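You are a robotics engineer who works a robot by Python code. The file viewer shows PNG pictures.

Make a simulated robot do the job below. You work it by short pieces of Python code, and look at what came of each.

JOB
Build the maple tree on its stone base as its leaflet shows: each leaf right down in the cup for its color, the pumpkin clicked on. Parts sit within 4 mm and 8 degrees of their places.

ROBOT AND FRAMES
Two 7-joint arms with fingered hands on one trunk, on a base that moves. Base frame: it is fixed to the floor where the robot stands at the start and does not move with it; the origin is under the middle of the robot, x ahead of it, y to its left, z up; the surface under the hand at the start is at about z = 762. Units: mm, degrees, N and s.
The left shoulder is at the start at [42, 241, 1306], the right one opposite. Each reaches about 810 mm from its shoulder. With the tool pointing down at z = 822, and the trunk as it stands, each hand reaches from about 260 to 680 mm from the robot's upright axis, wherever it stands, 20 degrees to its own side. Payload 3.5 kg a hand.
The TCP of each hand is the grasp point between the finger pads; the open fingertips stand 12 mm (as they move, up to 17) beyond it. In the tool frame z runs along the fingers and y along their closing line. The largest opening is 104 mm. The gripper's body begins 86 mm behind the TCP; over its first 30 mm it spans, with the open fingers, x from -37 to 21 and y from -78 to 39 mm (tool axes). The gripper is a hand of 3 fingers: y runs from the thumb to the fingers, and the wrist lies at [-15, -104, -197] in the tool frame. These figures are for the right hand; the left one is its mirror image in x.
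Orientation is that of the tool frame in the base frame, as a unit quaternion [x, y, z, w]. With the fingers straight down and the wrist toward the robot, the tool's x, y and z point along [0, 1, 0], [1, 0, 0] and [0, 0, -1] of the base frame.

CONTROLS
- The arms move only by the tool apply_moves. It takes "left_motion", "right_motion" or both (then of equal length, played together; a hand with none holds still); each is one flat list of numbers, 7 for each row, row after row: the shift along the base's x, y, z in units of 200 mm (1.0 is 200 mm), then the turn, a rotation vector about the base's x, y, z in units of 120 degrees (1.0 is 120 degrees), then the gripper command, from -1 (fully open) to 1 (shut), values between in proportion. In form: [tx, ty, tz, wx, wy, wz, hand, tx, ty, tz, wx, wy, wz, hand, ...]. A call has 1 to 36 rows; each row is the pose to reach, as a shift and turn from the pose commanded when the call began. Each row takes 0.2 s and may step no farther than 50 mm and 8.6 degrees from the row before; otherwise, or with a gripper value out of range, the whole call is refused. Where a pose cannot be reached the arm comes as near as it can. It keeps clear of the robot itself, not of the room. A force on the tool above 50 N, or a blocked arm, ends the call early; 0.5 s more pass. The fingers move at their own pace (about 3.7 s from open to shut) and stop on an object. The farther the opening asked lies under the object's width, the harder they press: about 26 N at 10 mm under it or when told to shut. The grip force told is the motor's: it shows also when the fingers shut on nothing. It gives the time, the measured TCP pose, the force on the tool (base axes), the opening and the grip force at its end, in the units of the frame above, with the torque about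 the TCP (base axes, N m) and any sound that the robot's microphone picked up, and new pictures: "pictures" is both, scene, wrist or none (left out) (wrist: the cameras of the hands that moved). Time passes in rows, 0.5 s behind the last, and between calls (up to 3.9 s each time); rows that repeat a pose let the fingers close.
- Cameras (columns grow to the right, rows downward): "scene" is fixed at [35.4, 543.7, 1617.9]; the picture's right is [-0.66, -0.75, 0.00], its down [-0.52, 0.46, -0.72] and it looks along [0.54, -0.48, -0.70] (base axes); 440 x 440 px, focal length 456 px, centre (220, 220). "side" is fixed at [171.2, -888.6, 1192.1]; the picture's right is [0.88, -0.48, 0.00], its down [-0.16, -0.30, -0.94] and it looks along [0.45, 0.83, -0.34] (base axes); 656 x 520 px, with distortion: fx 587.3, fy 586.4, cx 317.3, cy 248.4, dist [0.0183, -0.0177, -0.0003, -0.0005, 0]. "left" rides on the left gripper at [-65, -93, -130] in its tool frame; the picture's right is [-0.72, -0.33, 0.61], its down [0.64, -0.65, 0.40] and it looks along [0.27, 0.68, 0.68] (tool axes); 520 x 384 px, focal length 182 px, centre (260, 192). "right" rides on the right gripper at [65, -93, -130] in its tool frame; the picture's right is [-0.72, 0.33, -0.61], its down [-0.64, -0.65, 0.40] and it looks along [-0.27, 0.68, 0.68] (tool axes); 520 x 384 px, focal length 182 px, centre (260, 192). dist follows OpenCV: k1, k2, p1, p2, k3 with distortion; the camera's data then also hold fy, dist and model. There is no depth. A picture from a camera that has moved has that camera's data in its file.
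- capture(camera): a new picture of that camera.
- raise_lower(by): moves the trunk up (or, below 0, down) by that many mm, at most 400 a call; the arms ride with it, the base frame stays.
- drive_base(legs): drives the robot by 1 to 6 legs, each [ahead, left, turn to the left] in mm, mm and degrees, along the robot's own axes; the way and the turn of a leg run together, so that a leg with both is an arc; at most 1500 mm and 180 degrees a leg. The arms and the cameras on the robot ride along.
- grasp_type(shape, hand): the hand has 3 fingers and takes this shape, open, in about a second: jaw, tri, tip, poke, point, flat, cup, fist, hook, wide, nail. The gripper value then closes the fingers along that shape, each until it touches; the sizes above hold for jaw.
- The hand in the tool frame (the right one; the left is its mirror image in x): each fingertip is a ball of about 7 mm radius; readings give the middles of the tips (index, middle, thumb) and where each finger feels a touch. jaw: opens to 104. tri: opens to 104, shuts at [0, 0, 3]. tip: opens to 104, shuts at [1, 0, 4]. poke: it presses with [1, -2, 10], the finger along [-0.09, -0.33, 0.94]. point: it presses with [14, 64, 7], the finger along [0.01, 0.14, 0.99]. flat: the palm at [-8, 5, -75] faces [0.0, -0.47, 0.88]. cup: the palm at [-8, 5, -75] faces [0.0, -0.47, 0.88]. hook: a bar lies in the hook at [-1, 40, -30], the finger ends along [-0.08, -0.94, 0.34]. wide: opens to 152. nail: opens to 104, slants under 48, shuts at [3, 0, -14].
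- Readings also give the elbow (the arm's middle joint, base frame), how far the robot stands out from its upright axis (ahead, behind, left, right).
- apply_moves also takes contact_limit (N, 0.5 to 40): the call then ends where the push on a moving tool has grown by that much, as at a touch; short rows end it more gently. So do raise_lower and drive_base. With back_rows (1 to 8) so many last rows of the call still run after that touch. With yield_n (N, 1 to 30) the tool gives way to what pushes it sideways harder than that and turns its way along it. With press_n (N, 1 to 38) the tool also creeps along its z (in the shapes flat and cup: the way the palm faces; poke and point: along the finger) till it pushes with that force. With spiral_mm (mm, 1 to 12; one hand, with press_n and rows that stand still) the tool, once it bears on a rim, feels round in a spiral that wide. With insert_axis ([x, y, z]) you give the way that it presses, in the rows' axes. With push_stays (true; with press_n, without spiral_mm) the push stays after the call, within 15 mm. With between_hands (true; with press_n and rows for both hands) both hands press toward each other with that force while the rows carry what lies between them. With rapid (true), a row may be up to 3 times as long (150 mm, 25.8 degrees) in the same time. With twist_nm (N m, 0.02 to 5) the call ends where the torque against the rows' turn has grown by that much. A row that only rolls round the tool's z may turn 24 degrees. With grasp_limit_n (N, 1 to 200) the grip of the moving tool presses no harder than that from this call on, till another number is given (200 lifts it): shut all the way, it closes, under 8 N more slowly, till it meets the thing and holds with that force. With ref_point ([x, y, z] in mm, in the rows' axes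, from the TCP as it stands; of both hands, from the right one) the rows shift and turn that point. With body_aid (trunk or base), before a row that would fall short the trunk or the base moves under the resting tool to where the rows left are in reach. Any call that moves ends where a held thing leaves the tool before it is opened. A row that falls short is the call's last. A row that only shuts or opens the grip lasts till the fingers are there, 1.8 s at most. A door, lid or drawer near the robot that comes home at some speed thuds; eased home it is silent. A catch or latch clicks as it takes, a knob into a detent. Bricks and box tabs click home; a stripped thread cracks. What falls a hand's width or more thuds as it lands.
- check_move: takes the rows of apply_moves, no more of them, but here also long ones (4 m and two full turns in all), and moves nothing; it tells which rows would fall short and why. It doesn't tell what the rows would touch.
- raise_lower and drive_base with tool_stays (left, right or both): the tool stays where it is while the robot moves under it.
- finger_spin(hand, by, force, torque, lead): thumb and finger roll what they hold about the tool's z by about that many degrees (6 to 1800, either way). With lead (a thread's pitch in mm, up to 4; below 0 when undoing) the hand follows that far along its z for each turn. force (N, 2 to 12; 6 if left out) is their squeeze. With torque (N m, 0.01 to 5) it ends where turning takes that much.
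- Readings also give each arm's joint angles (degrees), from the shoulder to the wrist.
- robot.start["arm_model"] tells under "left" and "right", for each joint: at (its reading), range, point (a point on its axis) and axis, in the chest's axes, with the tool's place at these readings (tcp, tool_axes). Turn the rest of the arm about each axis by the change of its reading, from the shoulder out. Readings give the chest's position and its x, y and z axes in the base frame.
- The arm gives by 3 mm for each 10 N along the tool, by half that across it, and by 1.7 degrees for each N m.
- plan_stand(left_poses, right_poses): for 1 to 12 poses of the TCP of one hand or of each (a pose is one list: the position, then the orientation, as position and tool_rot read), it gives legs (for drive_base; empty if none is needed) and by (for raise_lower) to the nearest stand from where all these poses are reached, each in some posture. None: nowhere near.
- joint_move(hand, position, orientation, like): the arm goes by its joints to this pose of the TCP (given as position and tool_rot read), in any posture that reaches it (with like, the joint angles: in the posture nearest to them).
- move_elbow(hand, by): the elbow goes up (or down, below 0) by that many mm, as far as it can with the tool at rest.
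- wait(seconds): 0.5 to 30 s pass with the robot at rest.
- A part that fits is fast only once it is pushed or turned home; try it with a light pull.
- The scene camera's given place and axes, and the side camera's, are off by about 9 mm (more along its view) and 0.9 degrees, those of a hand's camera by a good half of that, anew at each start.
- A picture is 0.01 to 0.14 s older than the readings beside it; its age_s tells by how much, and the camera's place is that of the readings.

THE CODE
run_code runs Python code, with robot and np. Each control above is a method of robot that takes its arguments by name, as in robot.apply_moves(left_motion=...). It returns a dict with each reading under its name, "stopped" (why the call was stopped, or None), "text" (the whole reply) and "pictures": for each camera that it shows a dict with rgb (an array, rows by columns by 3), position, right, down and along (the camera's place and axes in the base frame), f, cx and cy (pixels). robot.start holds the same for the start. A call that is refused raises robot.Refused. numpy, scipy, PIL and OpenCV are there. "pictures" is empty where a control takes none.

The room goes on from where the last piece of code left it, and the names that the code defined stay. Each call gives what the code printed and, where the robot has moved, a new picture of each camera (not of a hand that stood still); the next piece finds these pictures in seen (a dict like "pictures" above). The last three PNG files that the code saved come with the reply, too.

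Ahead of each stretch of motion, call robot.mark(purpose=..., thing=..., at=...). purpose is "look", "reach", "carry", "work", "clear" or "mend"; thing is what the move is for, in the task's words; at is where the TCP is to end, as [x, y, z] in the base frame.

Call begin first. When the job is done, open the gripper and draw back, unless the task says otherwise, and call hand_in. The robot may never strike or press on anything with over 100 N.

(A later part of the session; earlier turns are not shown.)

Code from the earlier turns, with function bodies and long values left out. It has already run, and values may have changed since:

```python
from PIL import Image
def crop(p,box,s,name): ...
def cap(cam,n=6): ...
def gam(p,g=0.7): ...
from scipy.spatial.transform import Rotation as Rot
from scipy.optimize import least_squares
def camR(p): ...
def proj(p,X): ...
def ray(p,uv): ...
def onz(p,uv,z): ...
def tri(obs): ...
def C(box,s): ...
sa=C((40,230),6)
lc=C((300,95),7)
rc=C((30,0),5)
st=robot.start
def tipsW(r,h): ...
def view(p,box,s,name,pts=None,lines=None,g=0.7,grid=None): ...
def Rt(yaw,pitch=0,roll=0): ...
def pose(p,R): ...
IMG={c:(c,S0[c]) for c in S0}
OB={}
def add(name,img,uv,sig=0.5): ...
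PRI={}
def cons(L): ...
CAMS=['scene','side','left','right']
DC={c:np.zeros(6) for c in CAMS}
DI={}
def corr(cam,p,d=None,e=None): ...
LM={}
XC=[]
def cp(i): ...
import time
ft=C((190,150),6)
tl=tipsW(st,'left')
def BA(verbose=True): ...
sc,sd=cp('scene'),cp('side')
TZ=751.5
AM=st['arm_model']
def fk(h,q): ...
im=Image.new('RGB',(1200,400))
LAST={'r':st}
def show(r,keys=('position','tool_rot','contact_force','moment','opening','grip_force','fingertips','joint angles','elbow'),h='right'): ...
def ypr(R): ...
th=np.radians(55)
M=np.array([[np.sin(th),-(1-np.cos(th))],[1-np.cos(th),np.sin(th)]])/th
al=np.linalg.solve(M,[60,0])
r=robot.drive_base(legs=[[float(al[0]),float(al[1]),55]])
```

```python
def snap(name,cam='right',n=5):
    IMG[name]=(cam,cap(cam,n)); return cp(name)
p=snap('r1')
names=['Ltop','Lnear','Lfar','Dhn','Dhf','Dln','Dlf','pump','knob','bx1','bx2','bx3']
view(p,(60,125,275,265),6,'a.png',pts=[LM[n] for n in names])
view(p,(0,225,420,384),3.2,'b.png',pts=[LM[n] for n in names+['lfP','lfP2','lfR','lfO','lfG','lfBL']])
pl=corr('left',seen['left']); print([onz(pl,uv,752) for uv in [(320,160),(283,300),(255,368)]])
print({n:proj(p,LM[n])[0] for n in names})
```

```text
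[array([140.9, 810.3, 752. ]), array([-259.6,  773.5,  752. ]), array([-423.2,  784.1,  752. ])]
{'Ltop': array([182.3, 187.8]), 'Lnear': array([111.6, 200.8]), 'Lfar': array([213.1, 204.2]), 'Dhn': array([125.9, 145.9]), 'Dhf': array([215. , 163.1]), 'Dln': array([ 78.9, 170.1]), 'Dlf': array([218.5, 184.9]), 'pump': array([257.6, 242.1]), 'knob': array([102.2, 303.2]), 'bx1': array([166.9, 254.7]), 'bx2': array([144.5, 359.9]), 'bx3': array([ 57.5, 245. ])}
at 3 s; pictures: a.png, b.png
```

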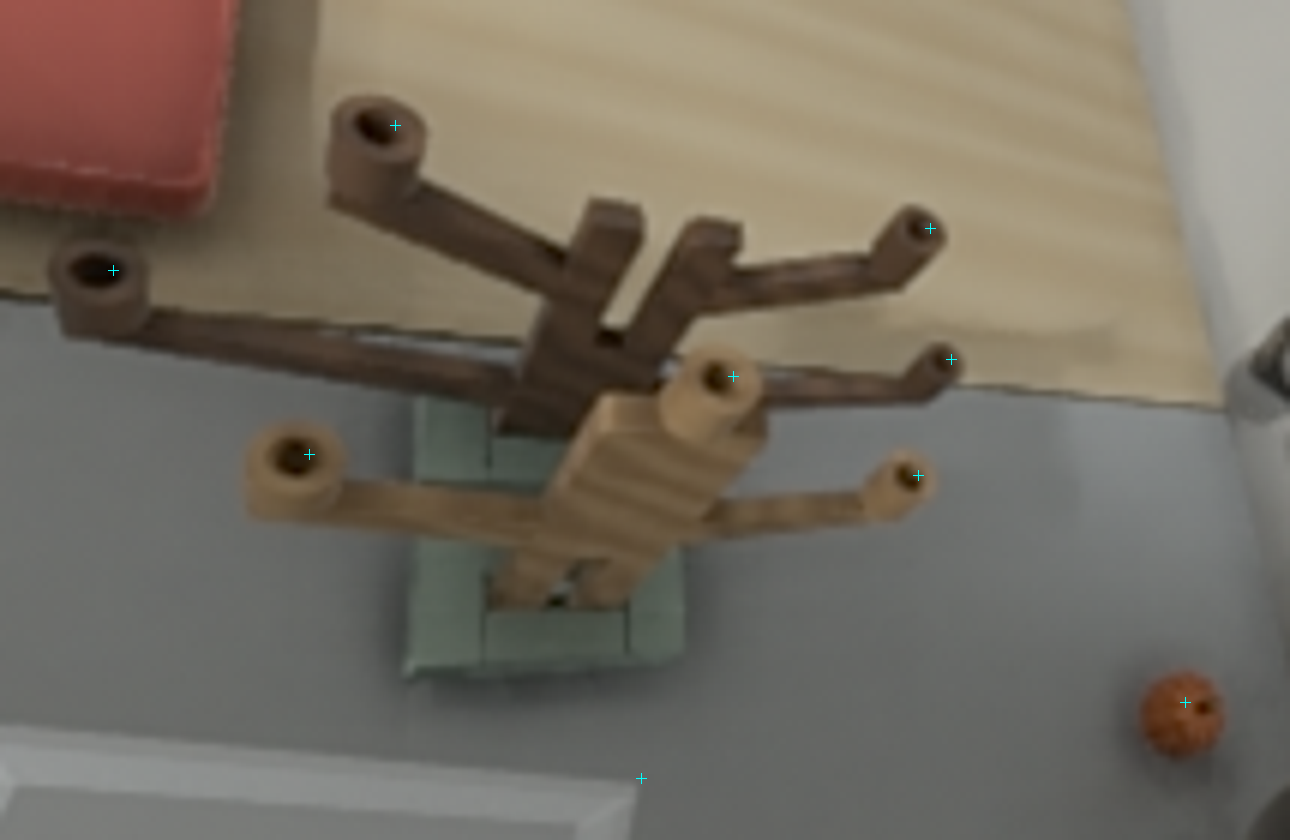

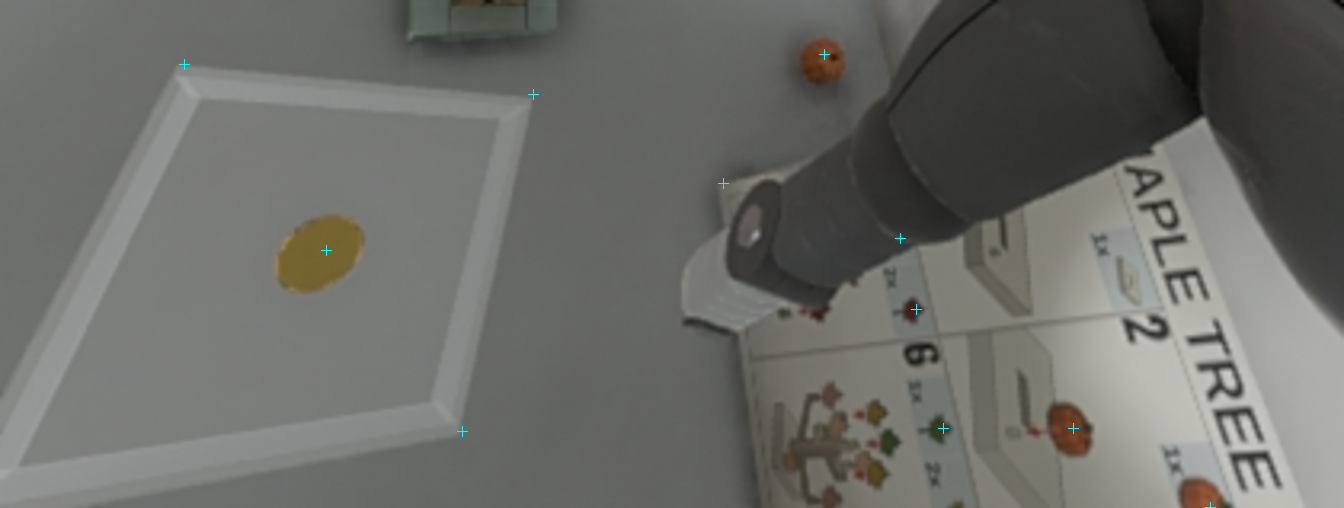

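```python
a=C((60,125),6); b=C((0,225),3.2)
for n,uv in dict(Ltop=a(717,377),Lnear=a(294,456),Lfar=a(908,476),Dhn=a(376,126),Dhf=a(920,228),Dln=a(96,270),Dlf=a(943,360),pump=a(1183,715),knob=b(319,253),bx1=a(637,786),bx2=b(458,432),bx3=b(180,66),lfP2=b(1069,429),lfG=b(937,429),lfR=b(911,310)).items(): add(n,'r1',uv)
add('stem','scene',sa(271,128)); add('stem','left',lc(237,115)); add('stem','right',rc(112,107)); add('stem','r1',a(1204,707))
PRI['pump']=(np.array([600,0,767.]),[1e4,1e4,6])
STAND={'r1':1}; DS={0:np.zeros(3),1:np.zeros(3)}; PST={}   # PST: stand of fingertip priors
PIV=np.array([600.,0,0])
def Tw(X,ds): return Rot.from_euler('z',ds[2],degrees=True).apply(np.array(X,float)-PIV)+PIV+np.array([ds[0],ds[1],0])
def Tinv(X,ds): return Rot.from_euler('z',-ds[2],degrees=True).apply(np.array(X,float)-PIV-np.array([ds[0],ds[1],0]))+PIV
def stq(q,ds):
    if not np.any(ds): return q
    q=dict(q); R=Rot.from_euler('z',ds[2],degrees=True); q['position']=Tw(q['position'],ds)
    for k in('right','down','along'): q[k]=R.apply(q[k])
    return q
def cp(i): return stq(corr(IMG[i][0],IMG[i][1],None,DI.get(i)),DS[STAND.get(i,0)])
ODO=[8,8,0.8]
def BA(verbose=True):
    names=[n for n in OB if len(OB[n])>1 or n in PRI]
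    for n in names:
        if n not in LM:
            ob=[(cp(i),uv) for i,(uv,s) in OB[n].items()]
            LM[n]=tri(ob)[0] if len(ob)>1 else onz(ob[0][0],ob[0][1],PRI[n][0][2])
    byimg={i:[(n,)+OB[n][i] for n in names if i in OB[n]] for i in IMG}
    him=[i for i in IMG if IMG[i][0] in('left','right') and byimg[i]]
    sts=[k for k in DS if k>0]
    def un(x):
        dc={c:x[6*k:6*k+6] for k,c in enumerate(CAMS)}; di={i:x[24+6*k:30+6*k] for k,i in enumerate(him)}
        o=24+6*len(him); ds={s:x[o+3*k:o+3*k+3] for k,s in enumerate(sts)}; ds[0]=np.zeros(3); o+=3*len(sts)
        return dc,di,{n:x[o+3*k:o+3*k+3] for k,n in enumerate(names)},ds
    def f(x):
        dc,di,L,ds=un(x); r=[]
        for i,(c,p) in IMG.items():
            ob=byimg[i]
            if not ob: continue
            q=stq(corr(c,p,dc[c],di.get(i)),ds[STAND.get(i,0)])
            e=((proj(q,[L[o[0]] for o in ob])-np.array([o[1] for o in ob]))/np.array([o[2] for o in ob])[:,None]).ravel()
            r.append(e/(1+e*e/9)**.25)
        for c in CAMS: r.append(dc[c]/(np.array([6,6,12,.6,.6,.6])*(1 if c in('scene','side') else 0.55)))
        for i in him: r.append(di[i]/np.array([.6,.6,.6,.08,.08,.08]))
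        for s in sts: r.append(ds[s]/np.array(ODO))
        for n,(X,s) in PRI.items():
            if n in L: r.append((L[n]-(Tw(X,ds[PST[n]]) if n in PST else X))/np.array(s))
        r.append(np.array(cons(L)))
        for g in XC: r.append(np.array(g(L)))
        return np.concatenate(r)
    x0=np.concatenate([DC[c] for c in CAMS]+[DI.get(i,np.zeros(6)) for i in him]+[DS[s] for s in sts]+[LM[n] for n in names])
    s=least_squares(f,x0,x_scale='jac',max_nfev=8)
    dc,di,L,ds=un(s.x); DC.update(dc); DI.update(di); LM.update(L); DS.update(ds)
    cov=np.linalg.pinv(s.jac.T@s.jac); sg=un(np.sqrt(np.diag(cov)))
    if verbose is not False:
        print('cost',s.cost,len(s.fun)-len(x0))
        for c in CAMS: print(c,np.round(DC[c],2).tolist(),np.round(sg[0][c],2).tolist())
        for k in sts: print('stand',k,np.round(DS[k],2).tolist(),np.round(sg[3][k],2).tolist())
        for n in names:
            res={i:(proj(cp(i),LM[n])[0]-uv).round(1).tolist() for i,(uv,s_) in OB[n].items()}
            bad={i:v for i,v in res.items() if np.hypot(*v)>0.9}
            if verbose is True or n in verbose or bad: print(n,LM[n],sg[2][n],bad)
t0=time.time();BA(['Ltop','Lnear','Lfar','Dhn','Dhf','Dln','Dlf','pump','stem','slot','peg','B3b']);print(time.time()-t0)
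```

```text
cost 41.32115988151992 206
scene [-5.59, 2.75, -11.32, 0.28, -1.08, 0.95] [2.44, 2.13, 1.83, 0.11, 0.13, 0.1]
side [-2.68, 2.49, -5.22, -0.3, -0.24, -0.34] [1.67, 1.62, 2.53, 0.1, 0.1, 0.09]
left [0.95, -0.85, 11.12, -0.12, 0.21, -0.26] [1.04, 1.07, 1.54, 0.16, 0.17, 0.13]
right [-0.0, -4.18, 11.83, -0.01, -0.09, -0.25] [1.0, 0.98, 1.01, 0.15, 0.14, 0.11]
stand 1 [2.22, 0.52, -0.11] [1.66, 1.45, 0.17]
Ltop [516.7 350.2 946.9] [1.1 0.9 1.1] {}
Lnear [441.6 346.3 888.6] [1.  1.  1.1] {}
Lfar [591.8 354.  888.5] [1.2 1.  1.1] {}
Dhn [447.2 410.  932.9] [1. 1. 1.] {}
Dhf [579.7 416.7 932.9] [1.2 1.  1.1] {}
Dln [398.1 407.5 850.4] [1.  1.  1.2] {}
Dlf [628.5 419.8 850.4] [1.4 1.1 1.2] {}
pump [786.7 294.2 764.3] [3.  1.4 3.1] {}
peg [ 737.8 -489.   787.1] [1.9 1.8 1.5] {}
slot [ 765.6 -433.8  776.5] [1.6 1.6 1.3] {}
B4 [ 691.  -372.4  776.5] [1.6 1.5 1.2] {'scene': [-1.5, 0.5]}
B3b [ 720.9 -518.9  751.1] [1.6 1.7 1.2] {}
rth0 [ 429.8 -237.2 1064.9] [0.7 0.8 0.7] {'right': [0.4, -2.4]}
lth0 [ 339.1  528.7 1080. ] [0.8 0.8 0.8] {'left': [-1.0, -1.0]}
stem [785.8 294.  785.1] [1.7 1.2 1.6] {}
0.5648858547210693
at 3 s; pictures: none, as the robot has not moved
```

```python
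from scipy.spatial.transform import Slerp
G={'g':-1.0}
def gv(opening): return float(np.clip(1-opening/52.,-1,1))
def cur():
    r=LAST['r']; return np.array(r['right_position'],float),Rot.from_quat(r['right_tool_rot'])
def rows_for(wps,step=40,astep=7.5,blend=40,start=None,hold=0):
    """wps: list of (pos,Rot,grip); flowing path with rounded corners"""
    p0,R0=start or cur(); P=[p0];Rs=[R0];gs=[G['g']]
    for p,R,g in wps: P.append(np.array(p,float)); Rs.append(Rs[-1] if R is None else R); gs.append(gs[-1] if g is None else g)
    seg=[max(np.linalg.norm(P[i+1]-P[i])/step,np.degrees((Rs[i+1]*Rs[i].inv()).magnitude())/astep,1e-3) for i in range(len(wps))]
    T=np.concatenate([[0],np.cumsum(seg)]); sl_=Slerp(T,Rot.concatenate(Rs)); P=np.array(P)
    n=max(1,int(np.ceil(T[-1]+ (1 if T[-1]>1.5 else 0))))
    w=np.ones(n)
    if T[-1]>1.5: w[0]=w[-1]=0.5
    ts=np.cumsum(w)/w.sum()*T[-1]; rows=[]; path=[]
    for t in ts:
        t=min(t,T[-1]); h=min(blend/step,t,T[-1]-t); tt=np.linspace(t-h,t+h,9)
        p=np.array([np.interp(tt,T,P[:,k]).mean() for k in range(3)]); R=sl_(t); g=float(np.interp(t,T,gs))
        rows.append(list((p-p0)/200)+list(np.degrees((R*R0.inv()).as_rotvec())/120)+[g]); path.append(p)
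    rows+=[rows[-1]]*hold
    return rows,path,gs[-1]
def flat(rows): return [float(x) for r in rows for x in r]
def brief(r):
    LAST['r']=r
    print('t',r['t'],'stop:',r['stopped'],'| pos',r['right_position'],'ypr',ypr(Rot.from_quat(r['right_tool_rot'])),'F',r['right_contact_force'],'M',r['right_moment'],'open',r['right_opening'],'grip',r['right_grip_force'])
    print('    tips',r['right_fingertips'],'q',r['right_joint angles'],'elbow',r['right_elbow'],'chest',r['chest position'])
    for k,v in r.items():
        if k not in st: print('    ',k,v)
def move(wps,step=40,astep=7.5,blend=40,hold=0,check=True,**kw):
    rows,path,g=rows_for(wps,step,astep,blend,hold=hold)
    if check:
        c=robot.check_move(right_motion=flat(rows))
        if 'short' in c['text'] and not c['text'].lower().startswith(('no ','all','every')): print('CHECK:',c['text']); return None
    r=robot.apply_moves(right_motion=flat(rows),**kw); G['g']=g; brief(r); return r
def chk(wps,**kw):
    rows,path,g=rows_for(wps,**kw); c=robot.check_move(right_motion=flat(rows)); print(len(rows),{k:v for k,v in c.items() if k!='pictures'})
r=robot.drive_base(legs=[[46,-28,0]]); brief(r); print(r['robot x, y, heading'])
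chk([([786,294,1000],Rt(22),gv(64))])
chk([([786,294,1000],Rt(22),gv(64)),([786,294,770],None,None)],step=20)
```

```text
t 4.2 stop: None | pos [592.0, 270.8, 1066.1] ypr [53.28, -0.0, 0.0] F [-0.1, -0.2, -0.4] M [0.01, 0.01, 0.01] open 103.6 grip 0.1
    tips [[5.5, 57.2, 3.0], [-10.6, 58.2, 3.8], [-0.6, -58.5, 1.5]] q [31.9, 17.6, -10.2, 118.4, 16.1, -105.8, 17.6] elbow [496.8, -13.4, 1066.1] chest [124.1, 36.7, 1307.1]
[105.6, 17.4, 53.4]
7 {'stopped': None, 'text': 'every row is in reach\nright fingertips at the last pose, as now bent (base frame): [[837.0, 321.0, 997.0], [845.0, 306.0, 996.0], [731.0, 272.0, 998.0]]', 'every row is in reach': '', 'right fingertips at the last pose, as now bent (base frame)': [[837.0, 321.0, 997.0], [845.0, 306.0, 996.0], [731.0, 272.0, 998.0]]}
23 {'stopped': None, 'text': 'right hand would fall short: row 22, 23 (row 22: the arm is stretched; short by 20.0 mm and 0.0 degrees; the last pose is in reach with the trunk moved by -100.0 mm; with body_aid the robot looks for a place from which the rows are in reach)\nright fingertips at the last pose, as now bent (base frame): [[837.0, 321.0, 767.0], [845.0, 306.0, 766.0], [731.0, 272.0, 768.0]]', 'right hand would fall short': 'row 22, 23 (row 22: the arm is stretched; short by 20.0 mm and 0.0 degrees; the last pose is in reach with the trunk moved by -100.0 mm; with body_aid the robot looks for a place from which the rows are in reach)', 'right fingertips at the last pose, as now bent (base frame)': [[837.0, 321.0, 767.0], [845.0, 306.0, 766.0], [731.0, 272.0, 768.0]]}
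at 4 s; pictures: scene, right, left, side
```

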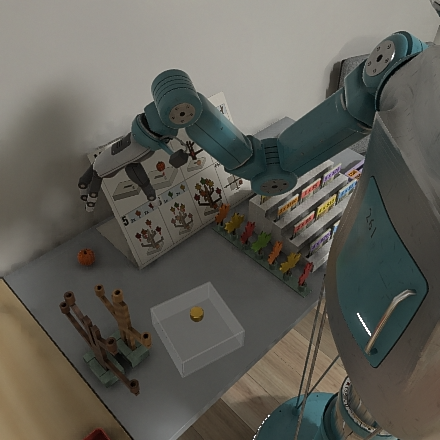

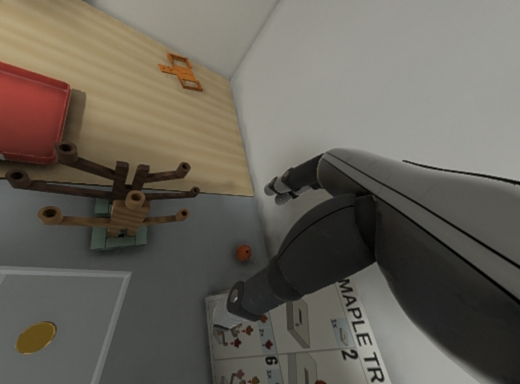

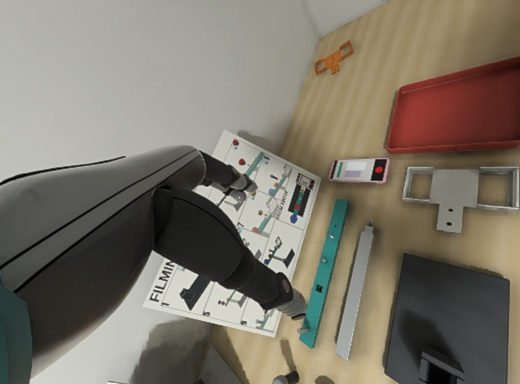

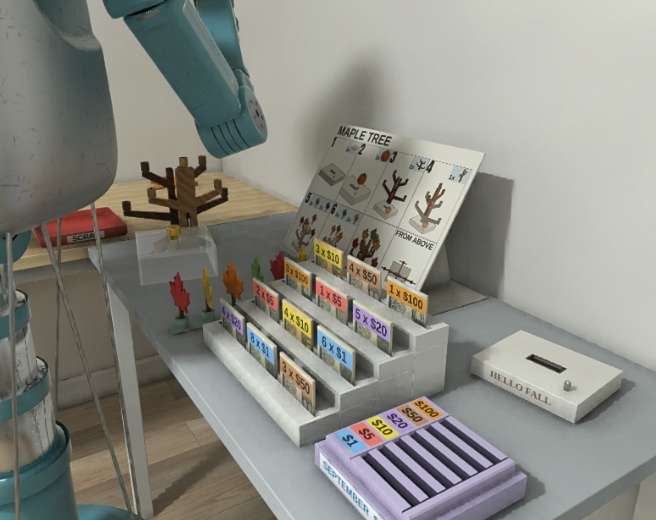

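```python
snap('r2'); STAND['r2']=2; DS[2]=DS[1].copy()
def move(wps,step=40,astep=7.5,blend=40,hold=0,check=True,**kw):
    rows,path,g=rows_for(wps,step,astep,blend,hold=hold)
    if check:
        c=robot.check_move(right_motion=flat(rows))
        if not c['text'].startswith('every row'): raise RuntimeError(c['text'])
    r=robot.apply_moves(right_motion=flat(rows),**kw); G['g']=g; brief(r); return r
robot.mark(purpose='reach',thing='pumpkin',at=[785,295,770])
move([([775,297,960],Rt(22),gv(64))])
r=robot.raise_lower(by=-80); brief(r); print(r['left_position'],r['chest axes'])
p=snap('r3'); STAND['r3']=2
view(p,(150,170,330,340),6,'a.png',pts=[LM['pump'],LM['stem']]+list(Tw(tipsW(r,'right'),DS[2])))
view(cp('r2'),(0,130,260,290),5,'b.png',pts=[LM[n] for n in names])
```

```text
t 6.2 stop: None | pos [774.6, 297.3, 958.3] ypr [22.18, 0.32, -0.06] F [-0.1, -0.1, -0.4] M [0.06, -0.01, 0.02] open 63.7 grip 0.0
    tips [[6.0, 39.1, 4.3], [-10.8, 39.4, 3.4], [-0.4, -37.8, 3.0]] q [43.2, 15.8, -6.9, 68.5, -1.8, -75.2, 31.2] elbow [514.4, 28.7, 1098.7] chest [123.4, 35.3, 1307.2]
     right joints allow a turn about the tool's z of [50.0, -70.0]
t 7.8 stop: None | pos [774.2, 295.4, 881.3] ypr [22.17, 0.19, 0.13] F [0.7, 0.6, 0.4] M [-0.03, -0.03, -0.03] open 65.0 grip 0.1
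    tips [[6.0, 39.1, 4.3], [-10.4, 39.2, 3.8], [0.1, -39.8, 2.9]] q [41.9, 12.0, 0.5, 75.8, -6.4, -78.2, 26.0] elbow [503.4, 40.4, 999.6] chest [134.0, 49.4, 1226.8]
[-75.2, 652.1, 1000.8] [[0.5938, 0.797, -0.1107], [-0.8019, 0.5974, 0.0001], [0.0662, 0.0887, 0.9939]]
at 8 s; pictures: scene, right, left, side, a.png, b.png
```

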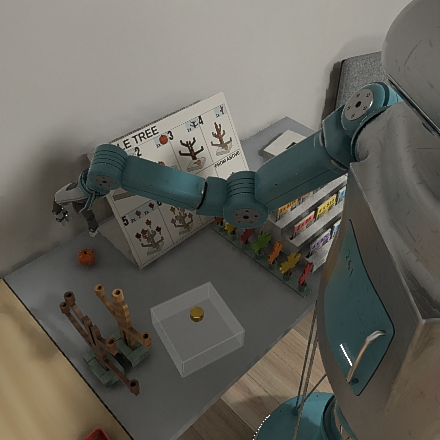

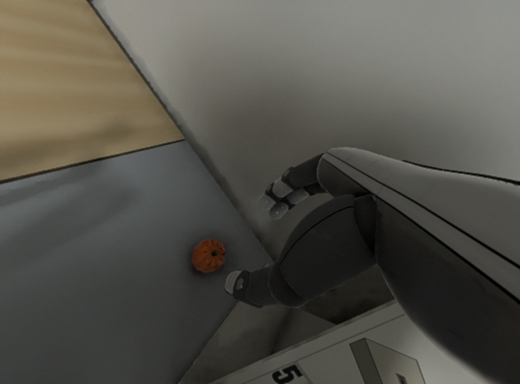

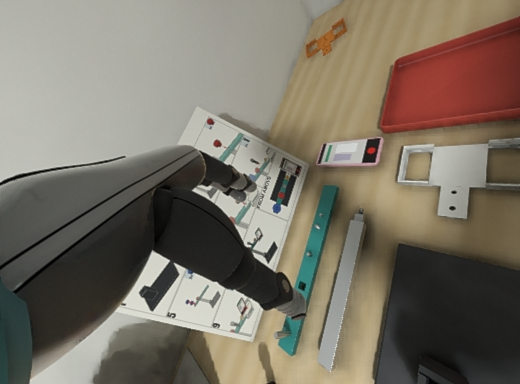

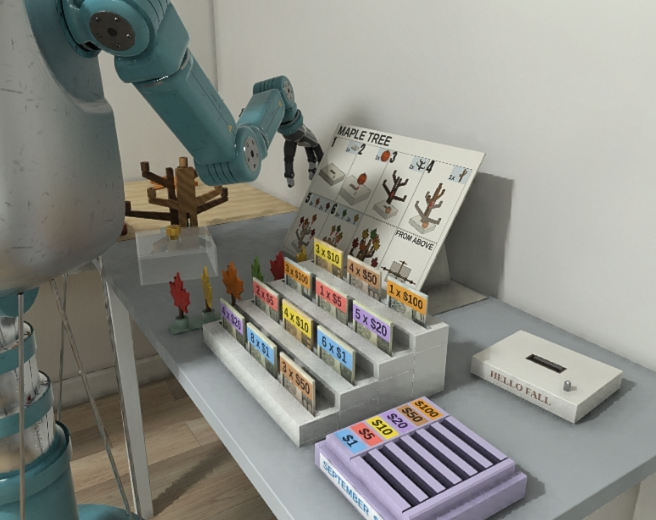

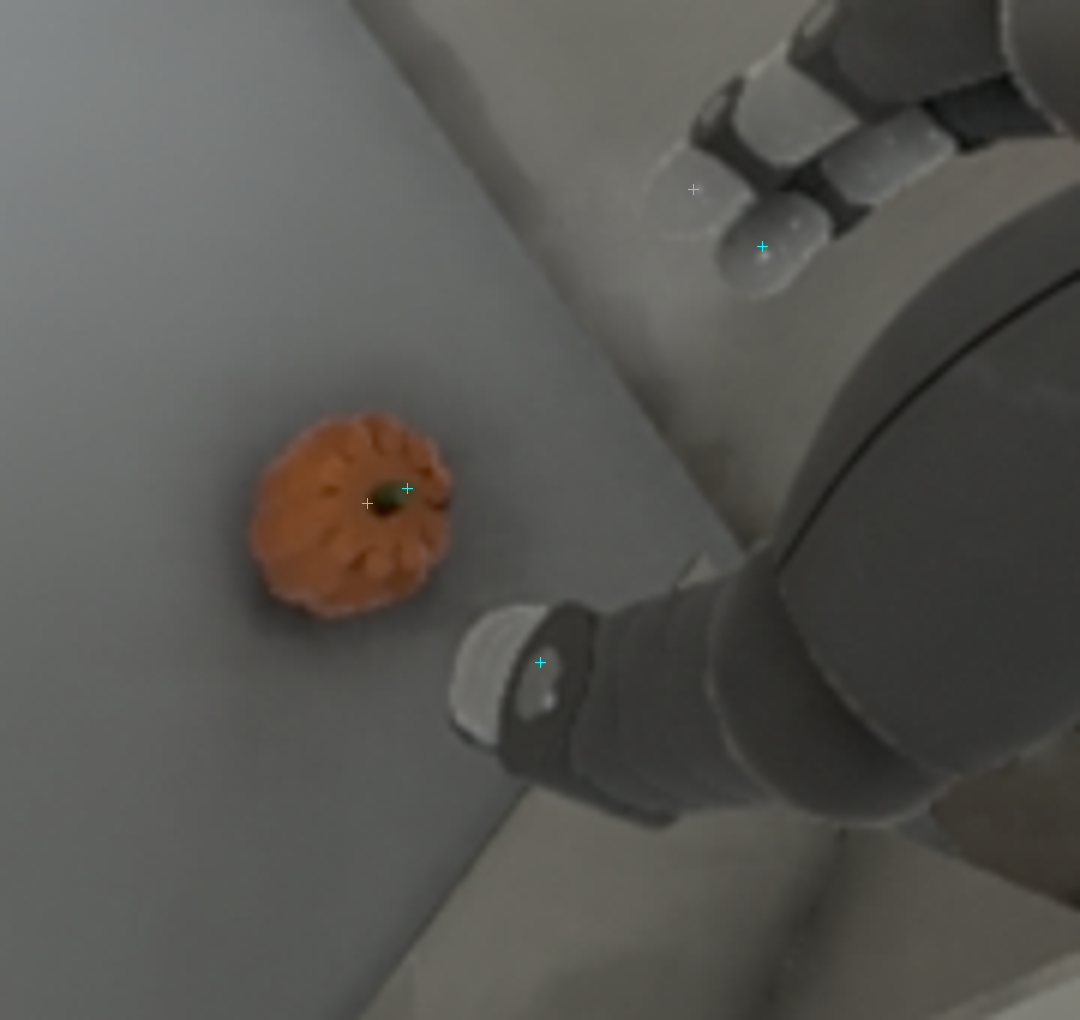

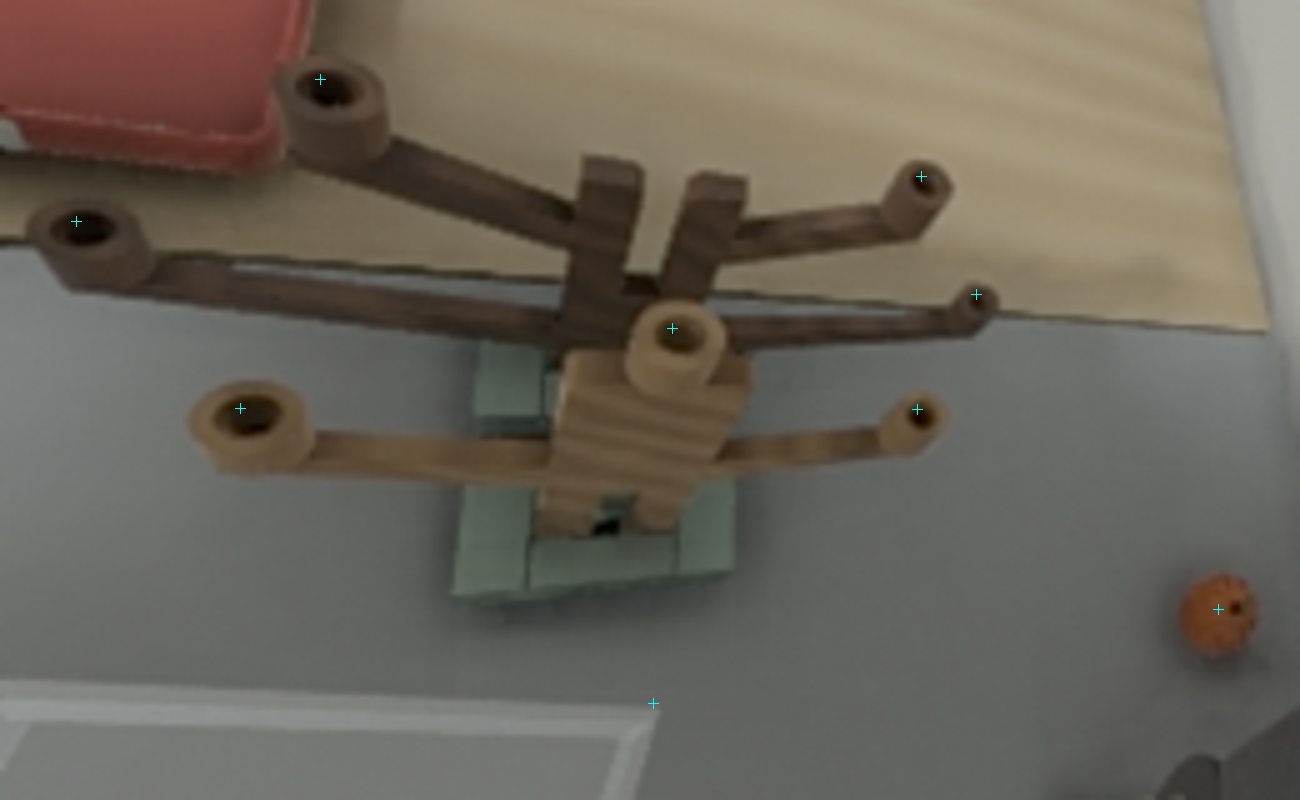

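```python
a=C((150,170),6); b=C((0,130),5)
for n,uv in dict(Ltop=b(677,336),Lnear=b(249,414),Lfar=b(920,413),Dhn=b(326,88),Dhf=b(926,181),Dln=b(83,228),Dlf=b(980,299),pump=b(1219,615),stem=b(1236,607),bx1=b(661,708)).items(): add(n,'r2',uv)
add('pump','r3',a(352,515)); add('stem','r3',a(392,496))
r=LAST['r']; tw=tipsW(r,'right')
for n,k,uv in [('rind3',0,a(691,196)),('rmid3',1,a(759,253))]:
    PRI[n]=(tw[k],[1,1,1]); PST[n]=2; LM[n]=tw[k].copy(); add(n,'r3',uv,0.6)
a1=C((60,125),6)
add('Dp1','r1',a1(590,198)); add('Dp1','r2',b(584,156))
add('Dp2','r1',a1(741,222)); add('Dp2','r2',b(747,177))
import inspect
view(cp('side'),(270,130,330,200),14,'a.png',pts=Tw(tw,DS[2]))
view(cp('scene'),(40,190,110,275),12,'b.png',pts=Tw(tw,DS[2]))
BA(['Ltop','Lnear','Lfar','Dhn','Dhf','Dln','Dlf','pump','stem','slot','peg','B3b','Dp1','Dp2'])
print(DI)
for i in ['right','r1','r2','r3']:
    pp=IMG[i][1]; print(i,pp['position'],np.round(pp['along'],4).tolist())
R=Rot.from_quat(r['right_tool_rot']); print(R.inv().apply(IMG['r3'][1]['position']-r['right_position']),np.round(R.inv().apply(IMG['r3'][1]['along']),4).tolist())
R=Rot.from_quat(st['right_tool_rot']); print(R.inv().apply(IMG['right'][1]['position']-st['right_position']),np.round(R.inv().apply(IMG['right'][1]['along']),4).tolist())
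```

```text
cost 47.58987224507039 236
scene [-5.82, 2.39, -10.84, 0.32, -1.08, 1.01] [2.35, 2.1, 1.78, 0.11, 0.12, 0.1]
side [-2.08, 2.17, -4.03, -0.28, -0.19, -0.34] [1.59, 1.59, 2.38, 0.1, 0.1, 0.09]
left [1.01, -0.96, 11.36, -0.05, 0.19, -0.26] [1.03, 1.06, 1.52, 0.15, 0.16, 0.13]
right [-0.14, -4.3, 12.19, -0.09, -0.01, -0.2] [0.8, 0.78, 0.95, 0.13, 0.12, 0.1]
stand 1 [2.31, 0.02, -0.15] [1.57, 1.31, 0.16]
stand 2 [1.11, 0.7, -0.2] [1.62, 1.11, 0.18]
Ltop [516.5 350.2 946.4] [1.  0.9 1. ] {}
Lnear [441.5 346.5 888.3] [0.9 0.9 1. ] {}
Lfar [591.5 354.3 888.2] [1.2 1.  1.1] {}
Dhn [447.  410.  932.5] [1. 1. 1.] {}
Dhf [579.6 416.9 932.5] [1.2 1.  1. ] {}
Dln [397.9 407.6 850.1] [1.  1.  1.1] {}
Dlf [628.2 420.  850.1] [1.3 1.1 1.2] {}
pump [784.7 294.6 764.8] [1.9 1.2 2.4] {}
peg [ 737.9 -488.1  787. ] [1.8 1.7 1.5] {}
slot [ 765.8 -433.   776.3] [1.5 1.5 1.2] {}
B4 [ 691.1 -371.7  776.3] [1.5 1.5 1.2] {'scene': [-1.5, 0.5]}
B3b [ 721.1 -518.   751. ] [1.5 1.6 1.1] {}
rth0 [ 430.  -237.  1064.8] [0.7 0.8 0.7] {'right': [0.4, -2.3]}
lth0 [ 339.1  528.7 1079.9] [0.8 0.8 0.8] {'left': [-1.0, -0.9]}
stem [784.7 294.8 784.5] [1.5 1.1 1.6] {}
Dp1 [494.  416.3 912.6] [1.1 3.4 5.1] {}
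Dp2 [533.2 419.  912.9] [1.7 4.1 6.1] {}
{'left': array([ 0. , -0. ,  0.1, -0. ,  0. , -0. ]), 'right': array([-0.2,  0.2,  0.4,  0. , -0. , -0. ]), 'r1': array([ 0.2, -0.1, -0.2,  0. ,  0. ,  0. ]), 'r2': array([-0.1, -0.5, -0.2, -0.1,  0. , -0. ]), 'r3': array([ 0.1,  0.3,  0.1,  0. , -0. ,  0. ])}
right [ 398.4 -171.1 1196.4] [0.6834, -0.2697, -0.6783]
r1 [ 433.6  215.7 1195.5] [0.6241, 0.3882, -0.6781]
r2 [ 486.1  235.1 1194.7] [0.6233, 0.3865, -0.6798]
r3 [ 663.6  321.7 1009.7] [0.7369, 0.0103, -0.6759]
[  66.4  -92.1 -128.6] [-0.2701, 0.684, 0.6776]
[  65.9  -91.4 -130. ] [-0.2697, 0.6834, 0.6783]
at 8 s; pictures: a.png, b.png
```

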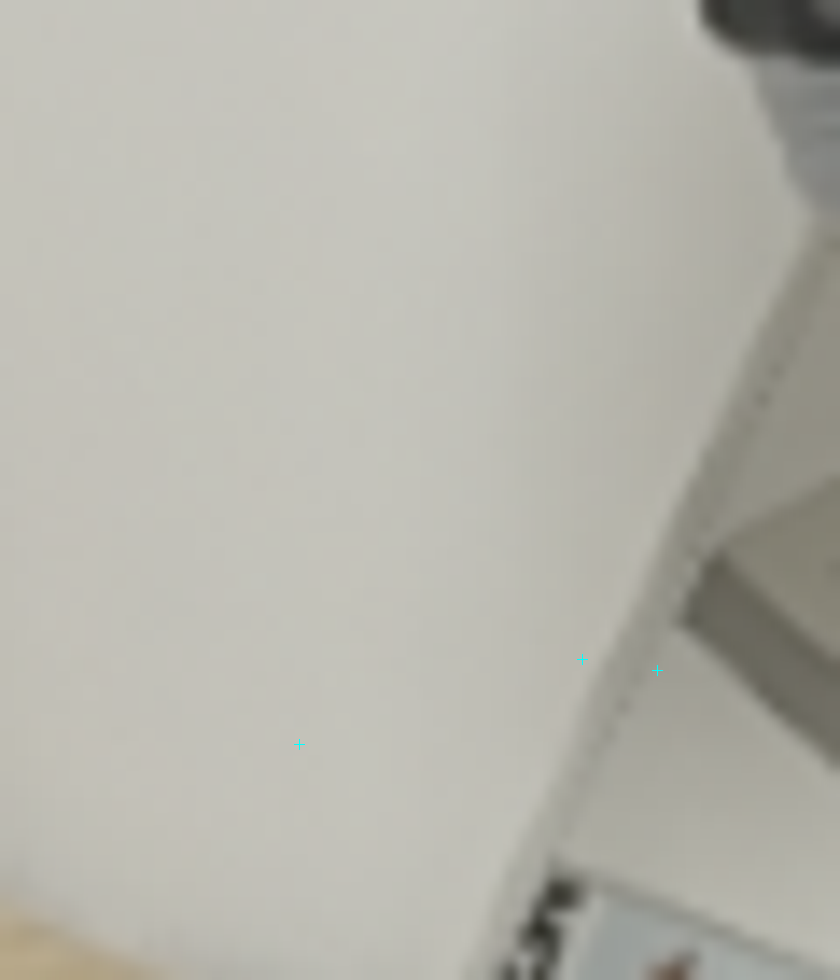

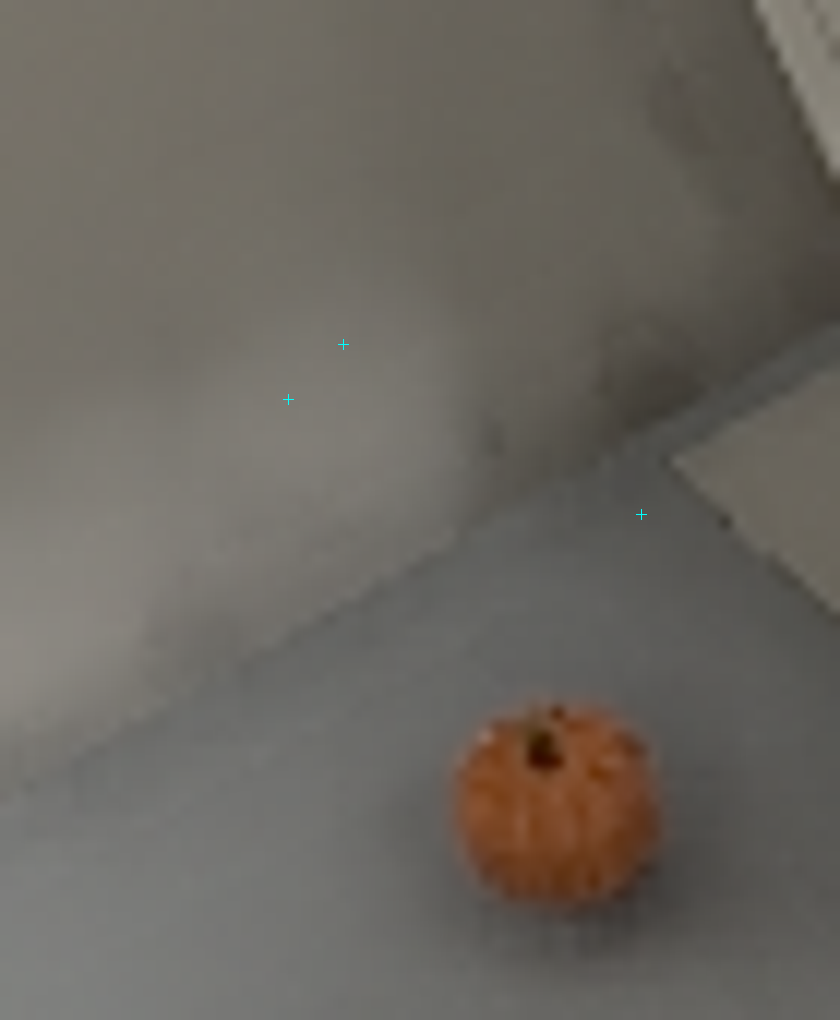

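```python
SN={'k':2}
def now(cam,n=4):
    q=corr(cam,cap(cam,n)); return stq(q,DS[SN['k']]) if cam in('left','right') else q
def toR(X): return Tinv(X,DS[SN['k']])
def toW(X): return Tw(X,DS[SN['k']])
def around(p,X,half,size,pts=None,lines=None,g=0.7):
    u,v=proj(p,X)[0]; box=(int(u-half),int(v-half),int(u-half)+2*half,int(v-half)+2*half)
    s=size/(2*half); print('box',box[:2],'s',s); return view(p,box,s,None,pts,lines,g),C(box,s)
def circle(c,r,n=24): 
    t=np.linspace(0,2*np.pi,n+1); return np.array(c)+np.stack([r*np.cos(t),r*np.sin(t),0*t],1)
pk=toR(LM['pump']); print(pk)
tgt=pk+Rt(22).apply([2,0,0]); tgt[2]=770
robot.mark(purpose='reach',thing='pumpkin',at=[float(x) for x in tgt])
r=move([([tgt[0],tgt[1],820],Rt(22),None),(tgt,None,None)],step=20,blend=15)
p=snap('r4'); STAND['r4']=2; p=cp('r4'); tw=toW(tipsW(r,'right'))
im,ca=around(p,LM['pump'],50,1000,pts=list(tw)+[LM['pump'],LM['stem']],lines=[circle(LM['pump'],21)],g=0.55); im.save('a.png')
im,cb=around(now('scene'),LM['pump'],30,900,pts=list(tw)+[LM['pump'],LM['stem']]); im.save('b.png')
```

```text
[782.6 294.5 764.8]
t 9.6 stop: None | pos [782.3, 298.5, 768.0] ypr [22.17, -0.1, -0.06] F [-0.9, -0.2, 0.0] M [0.01, -0.03, 0.0] open 65.0 grip 0.0
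    tips [[6.0, 39.1, 4.3], [-10.4, 39.2, 3.8], [0.1, -39.8, 2.9]] q [41.5, 12.3, -3.6, 53.4, -7.0, -56.3, 32.8] elbow [504.3, 38.6, 1001.0] chest [132.8, 50.2, 1228.9]
     right joints allow a turn about the tool's z of [40.0, -60.0]
box (206, 192) s 10.0
box (56, 227) s 15.0
at 10 s; pictures: scene, right, side, a.png, b.png
```

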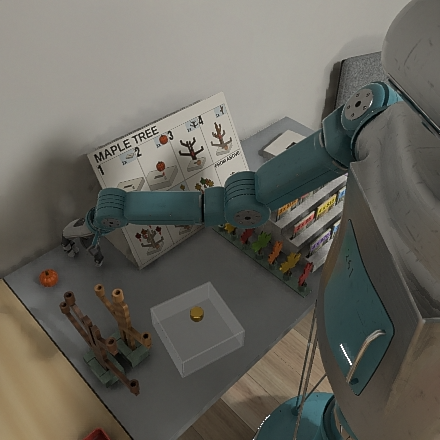

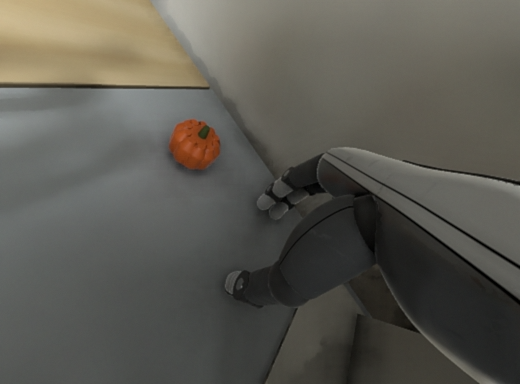

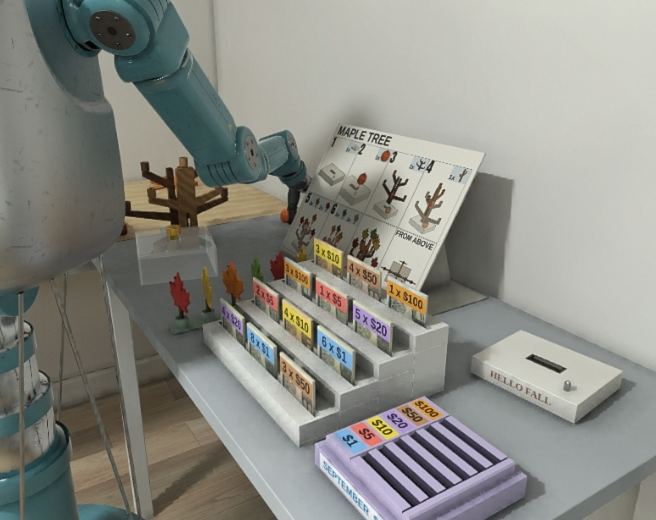

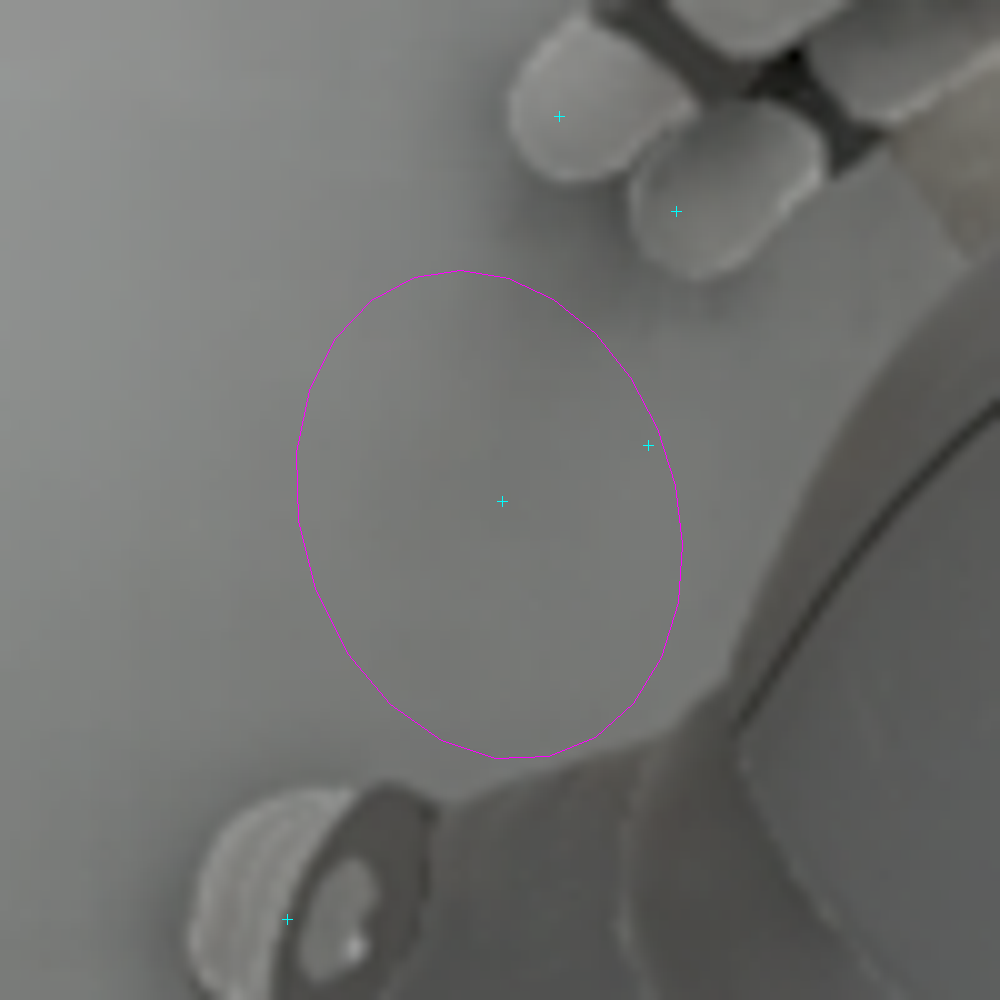

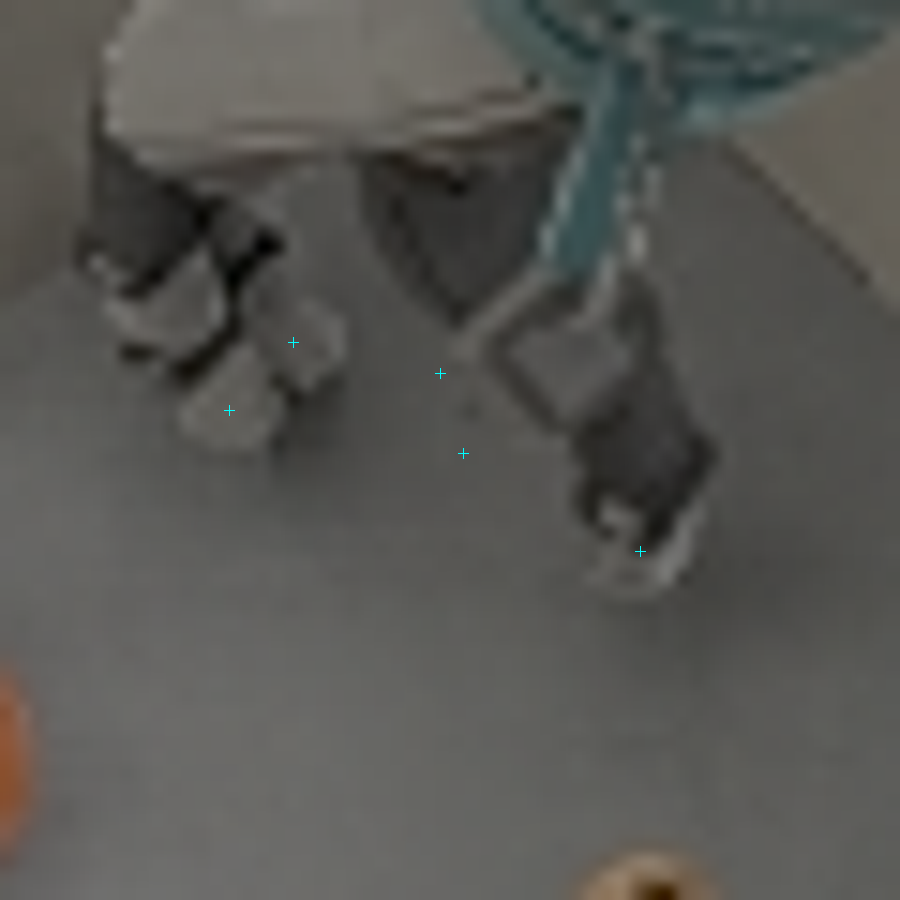

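```python
print(LAST['r']['text'])
IMG['sc4']=('scene',cap('scene')); IMG['sd4']=('side',cap('side'))
X,e=tri([(cp('r4'),(195.5,145)),(cp('sc4'),(48.5,277.5))]); print(X,e)
im,ca=around(cp('r4'),X,40,800,pts=[X],g=0.55); im.save('a.png')
im,cb=around(cp('sc4'),X,20,800,pts=[X]); im.save('b.png')
im,cc=around(cp('sd4'),X,20,800,pts=[X]+list(tw)); im.save('c.png')
```

```text
t: 9.6
left_position: [-75.0, 652.6, 1000.5]
left_tool_rot: [0.315, 0.949, -0.002, 0.0]
left_contact_force: [-0.6, -1.6, -0.5]
left_moment: [0.02, 0.0, -0.03]
left_opening: 103.7
left_grip_force: 0.1
left_shape: jaw
left_fingertips: [[-6.2, 58.0, 2.9], [11.5, 58.3, 3.2], [0.7, -57.9, 2.4]]
left_joint angles: [-2.3, 53.3, 38.4, 109.3, 62.3, -86.5, -4.9]
left_elbow: [-253.1, 356.9, 1058.2]
right_position: [782.3, 298.5, 768.0]
right_tool_rot: [0.558, 0.83, -0.001, 0.0]
right_contact_force: [-0.9, -0.2, 0.0]
right_moment: [0.01, -0.03, 0.0]
right_opening: 65.0
right_grip_force: 0.0
right_shape: jaw
right_fingertips: [[6.0, 39.1, 4.3], [-10.4, 39.2, 3.8], [0.1, -39.8, 2.9]]
right_joint angles: [41.5, 12.3, -3.6, 53.4, -7.0, -56.3, 32.8]
right_elbow: [504.3, 38.6, 1001.0]
right joints allow a turn about the tool's z of: [40.0, -60.0]
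trunk travel left (down, up): [-321.0, 433.0]
robot x, y, heading: [105.8, 17.5, 53.4]
stands out: [685.0, 240.0, 588.0, 425.0]
chest position: [132.8, 50.2, 1228.9]
chest axes: [[0.5938, 0.797, -0.1105], [-0.8019, 0.5975, 0.0001], [0.0661, 0.0886, 0.9939]]
[785.9 395.1 766.4] [[-0.1, 0.1], [-0.0, -0.0]]
box (155, 105) s 10.0
box (28, 257) s 20.0
box (268, 194) s 20.0
at 10 s; pictures: a.png, b.png, c.png
```

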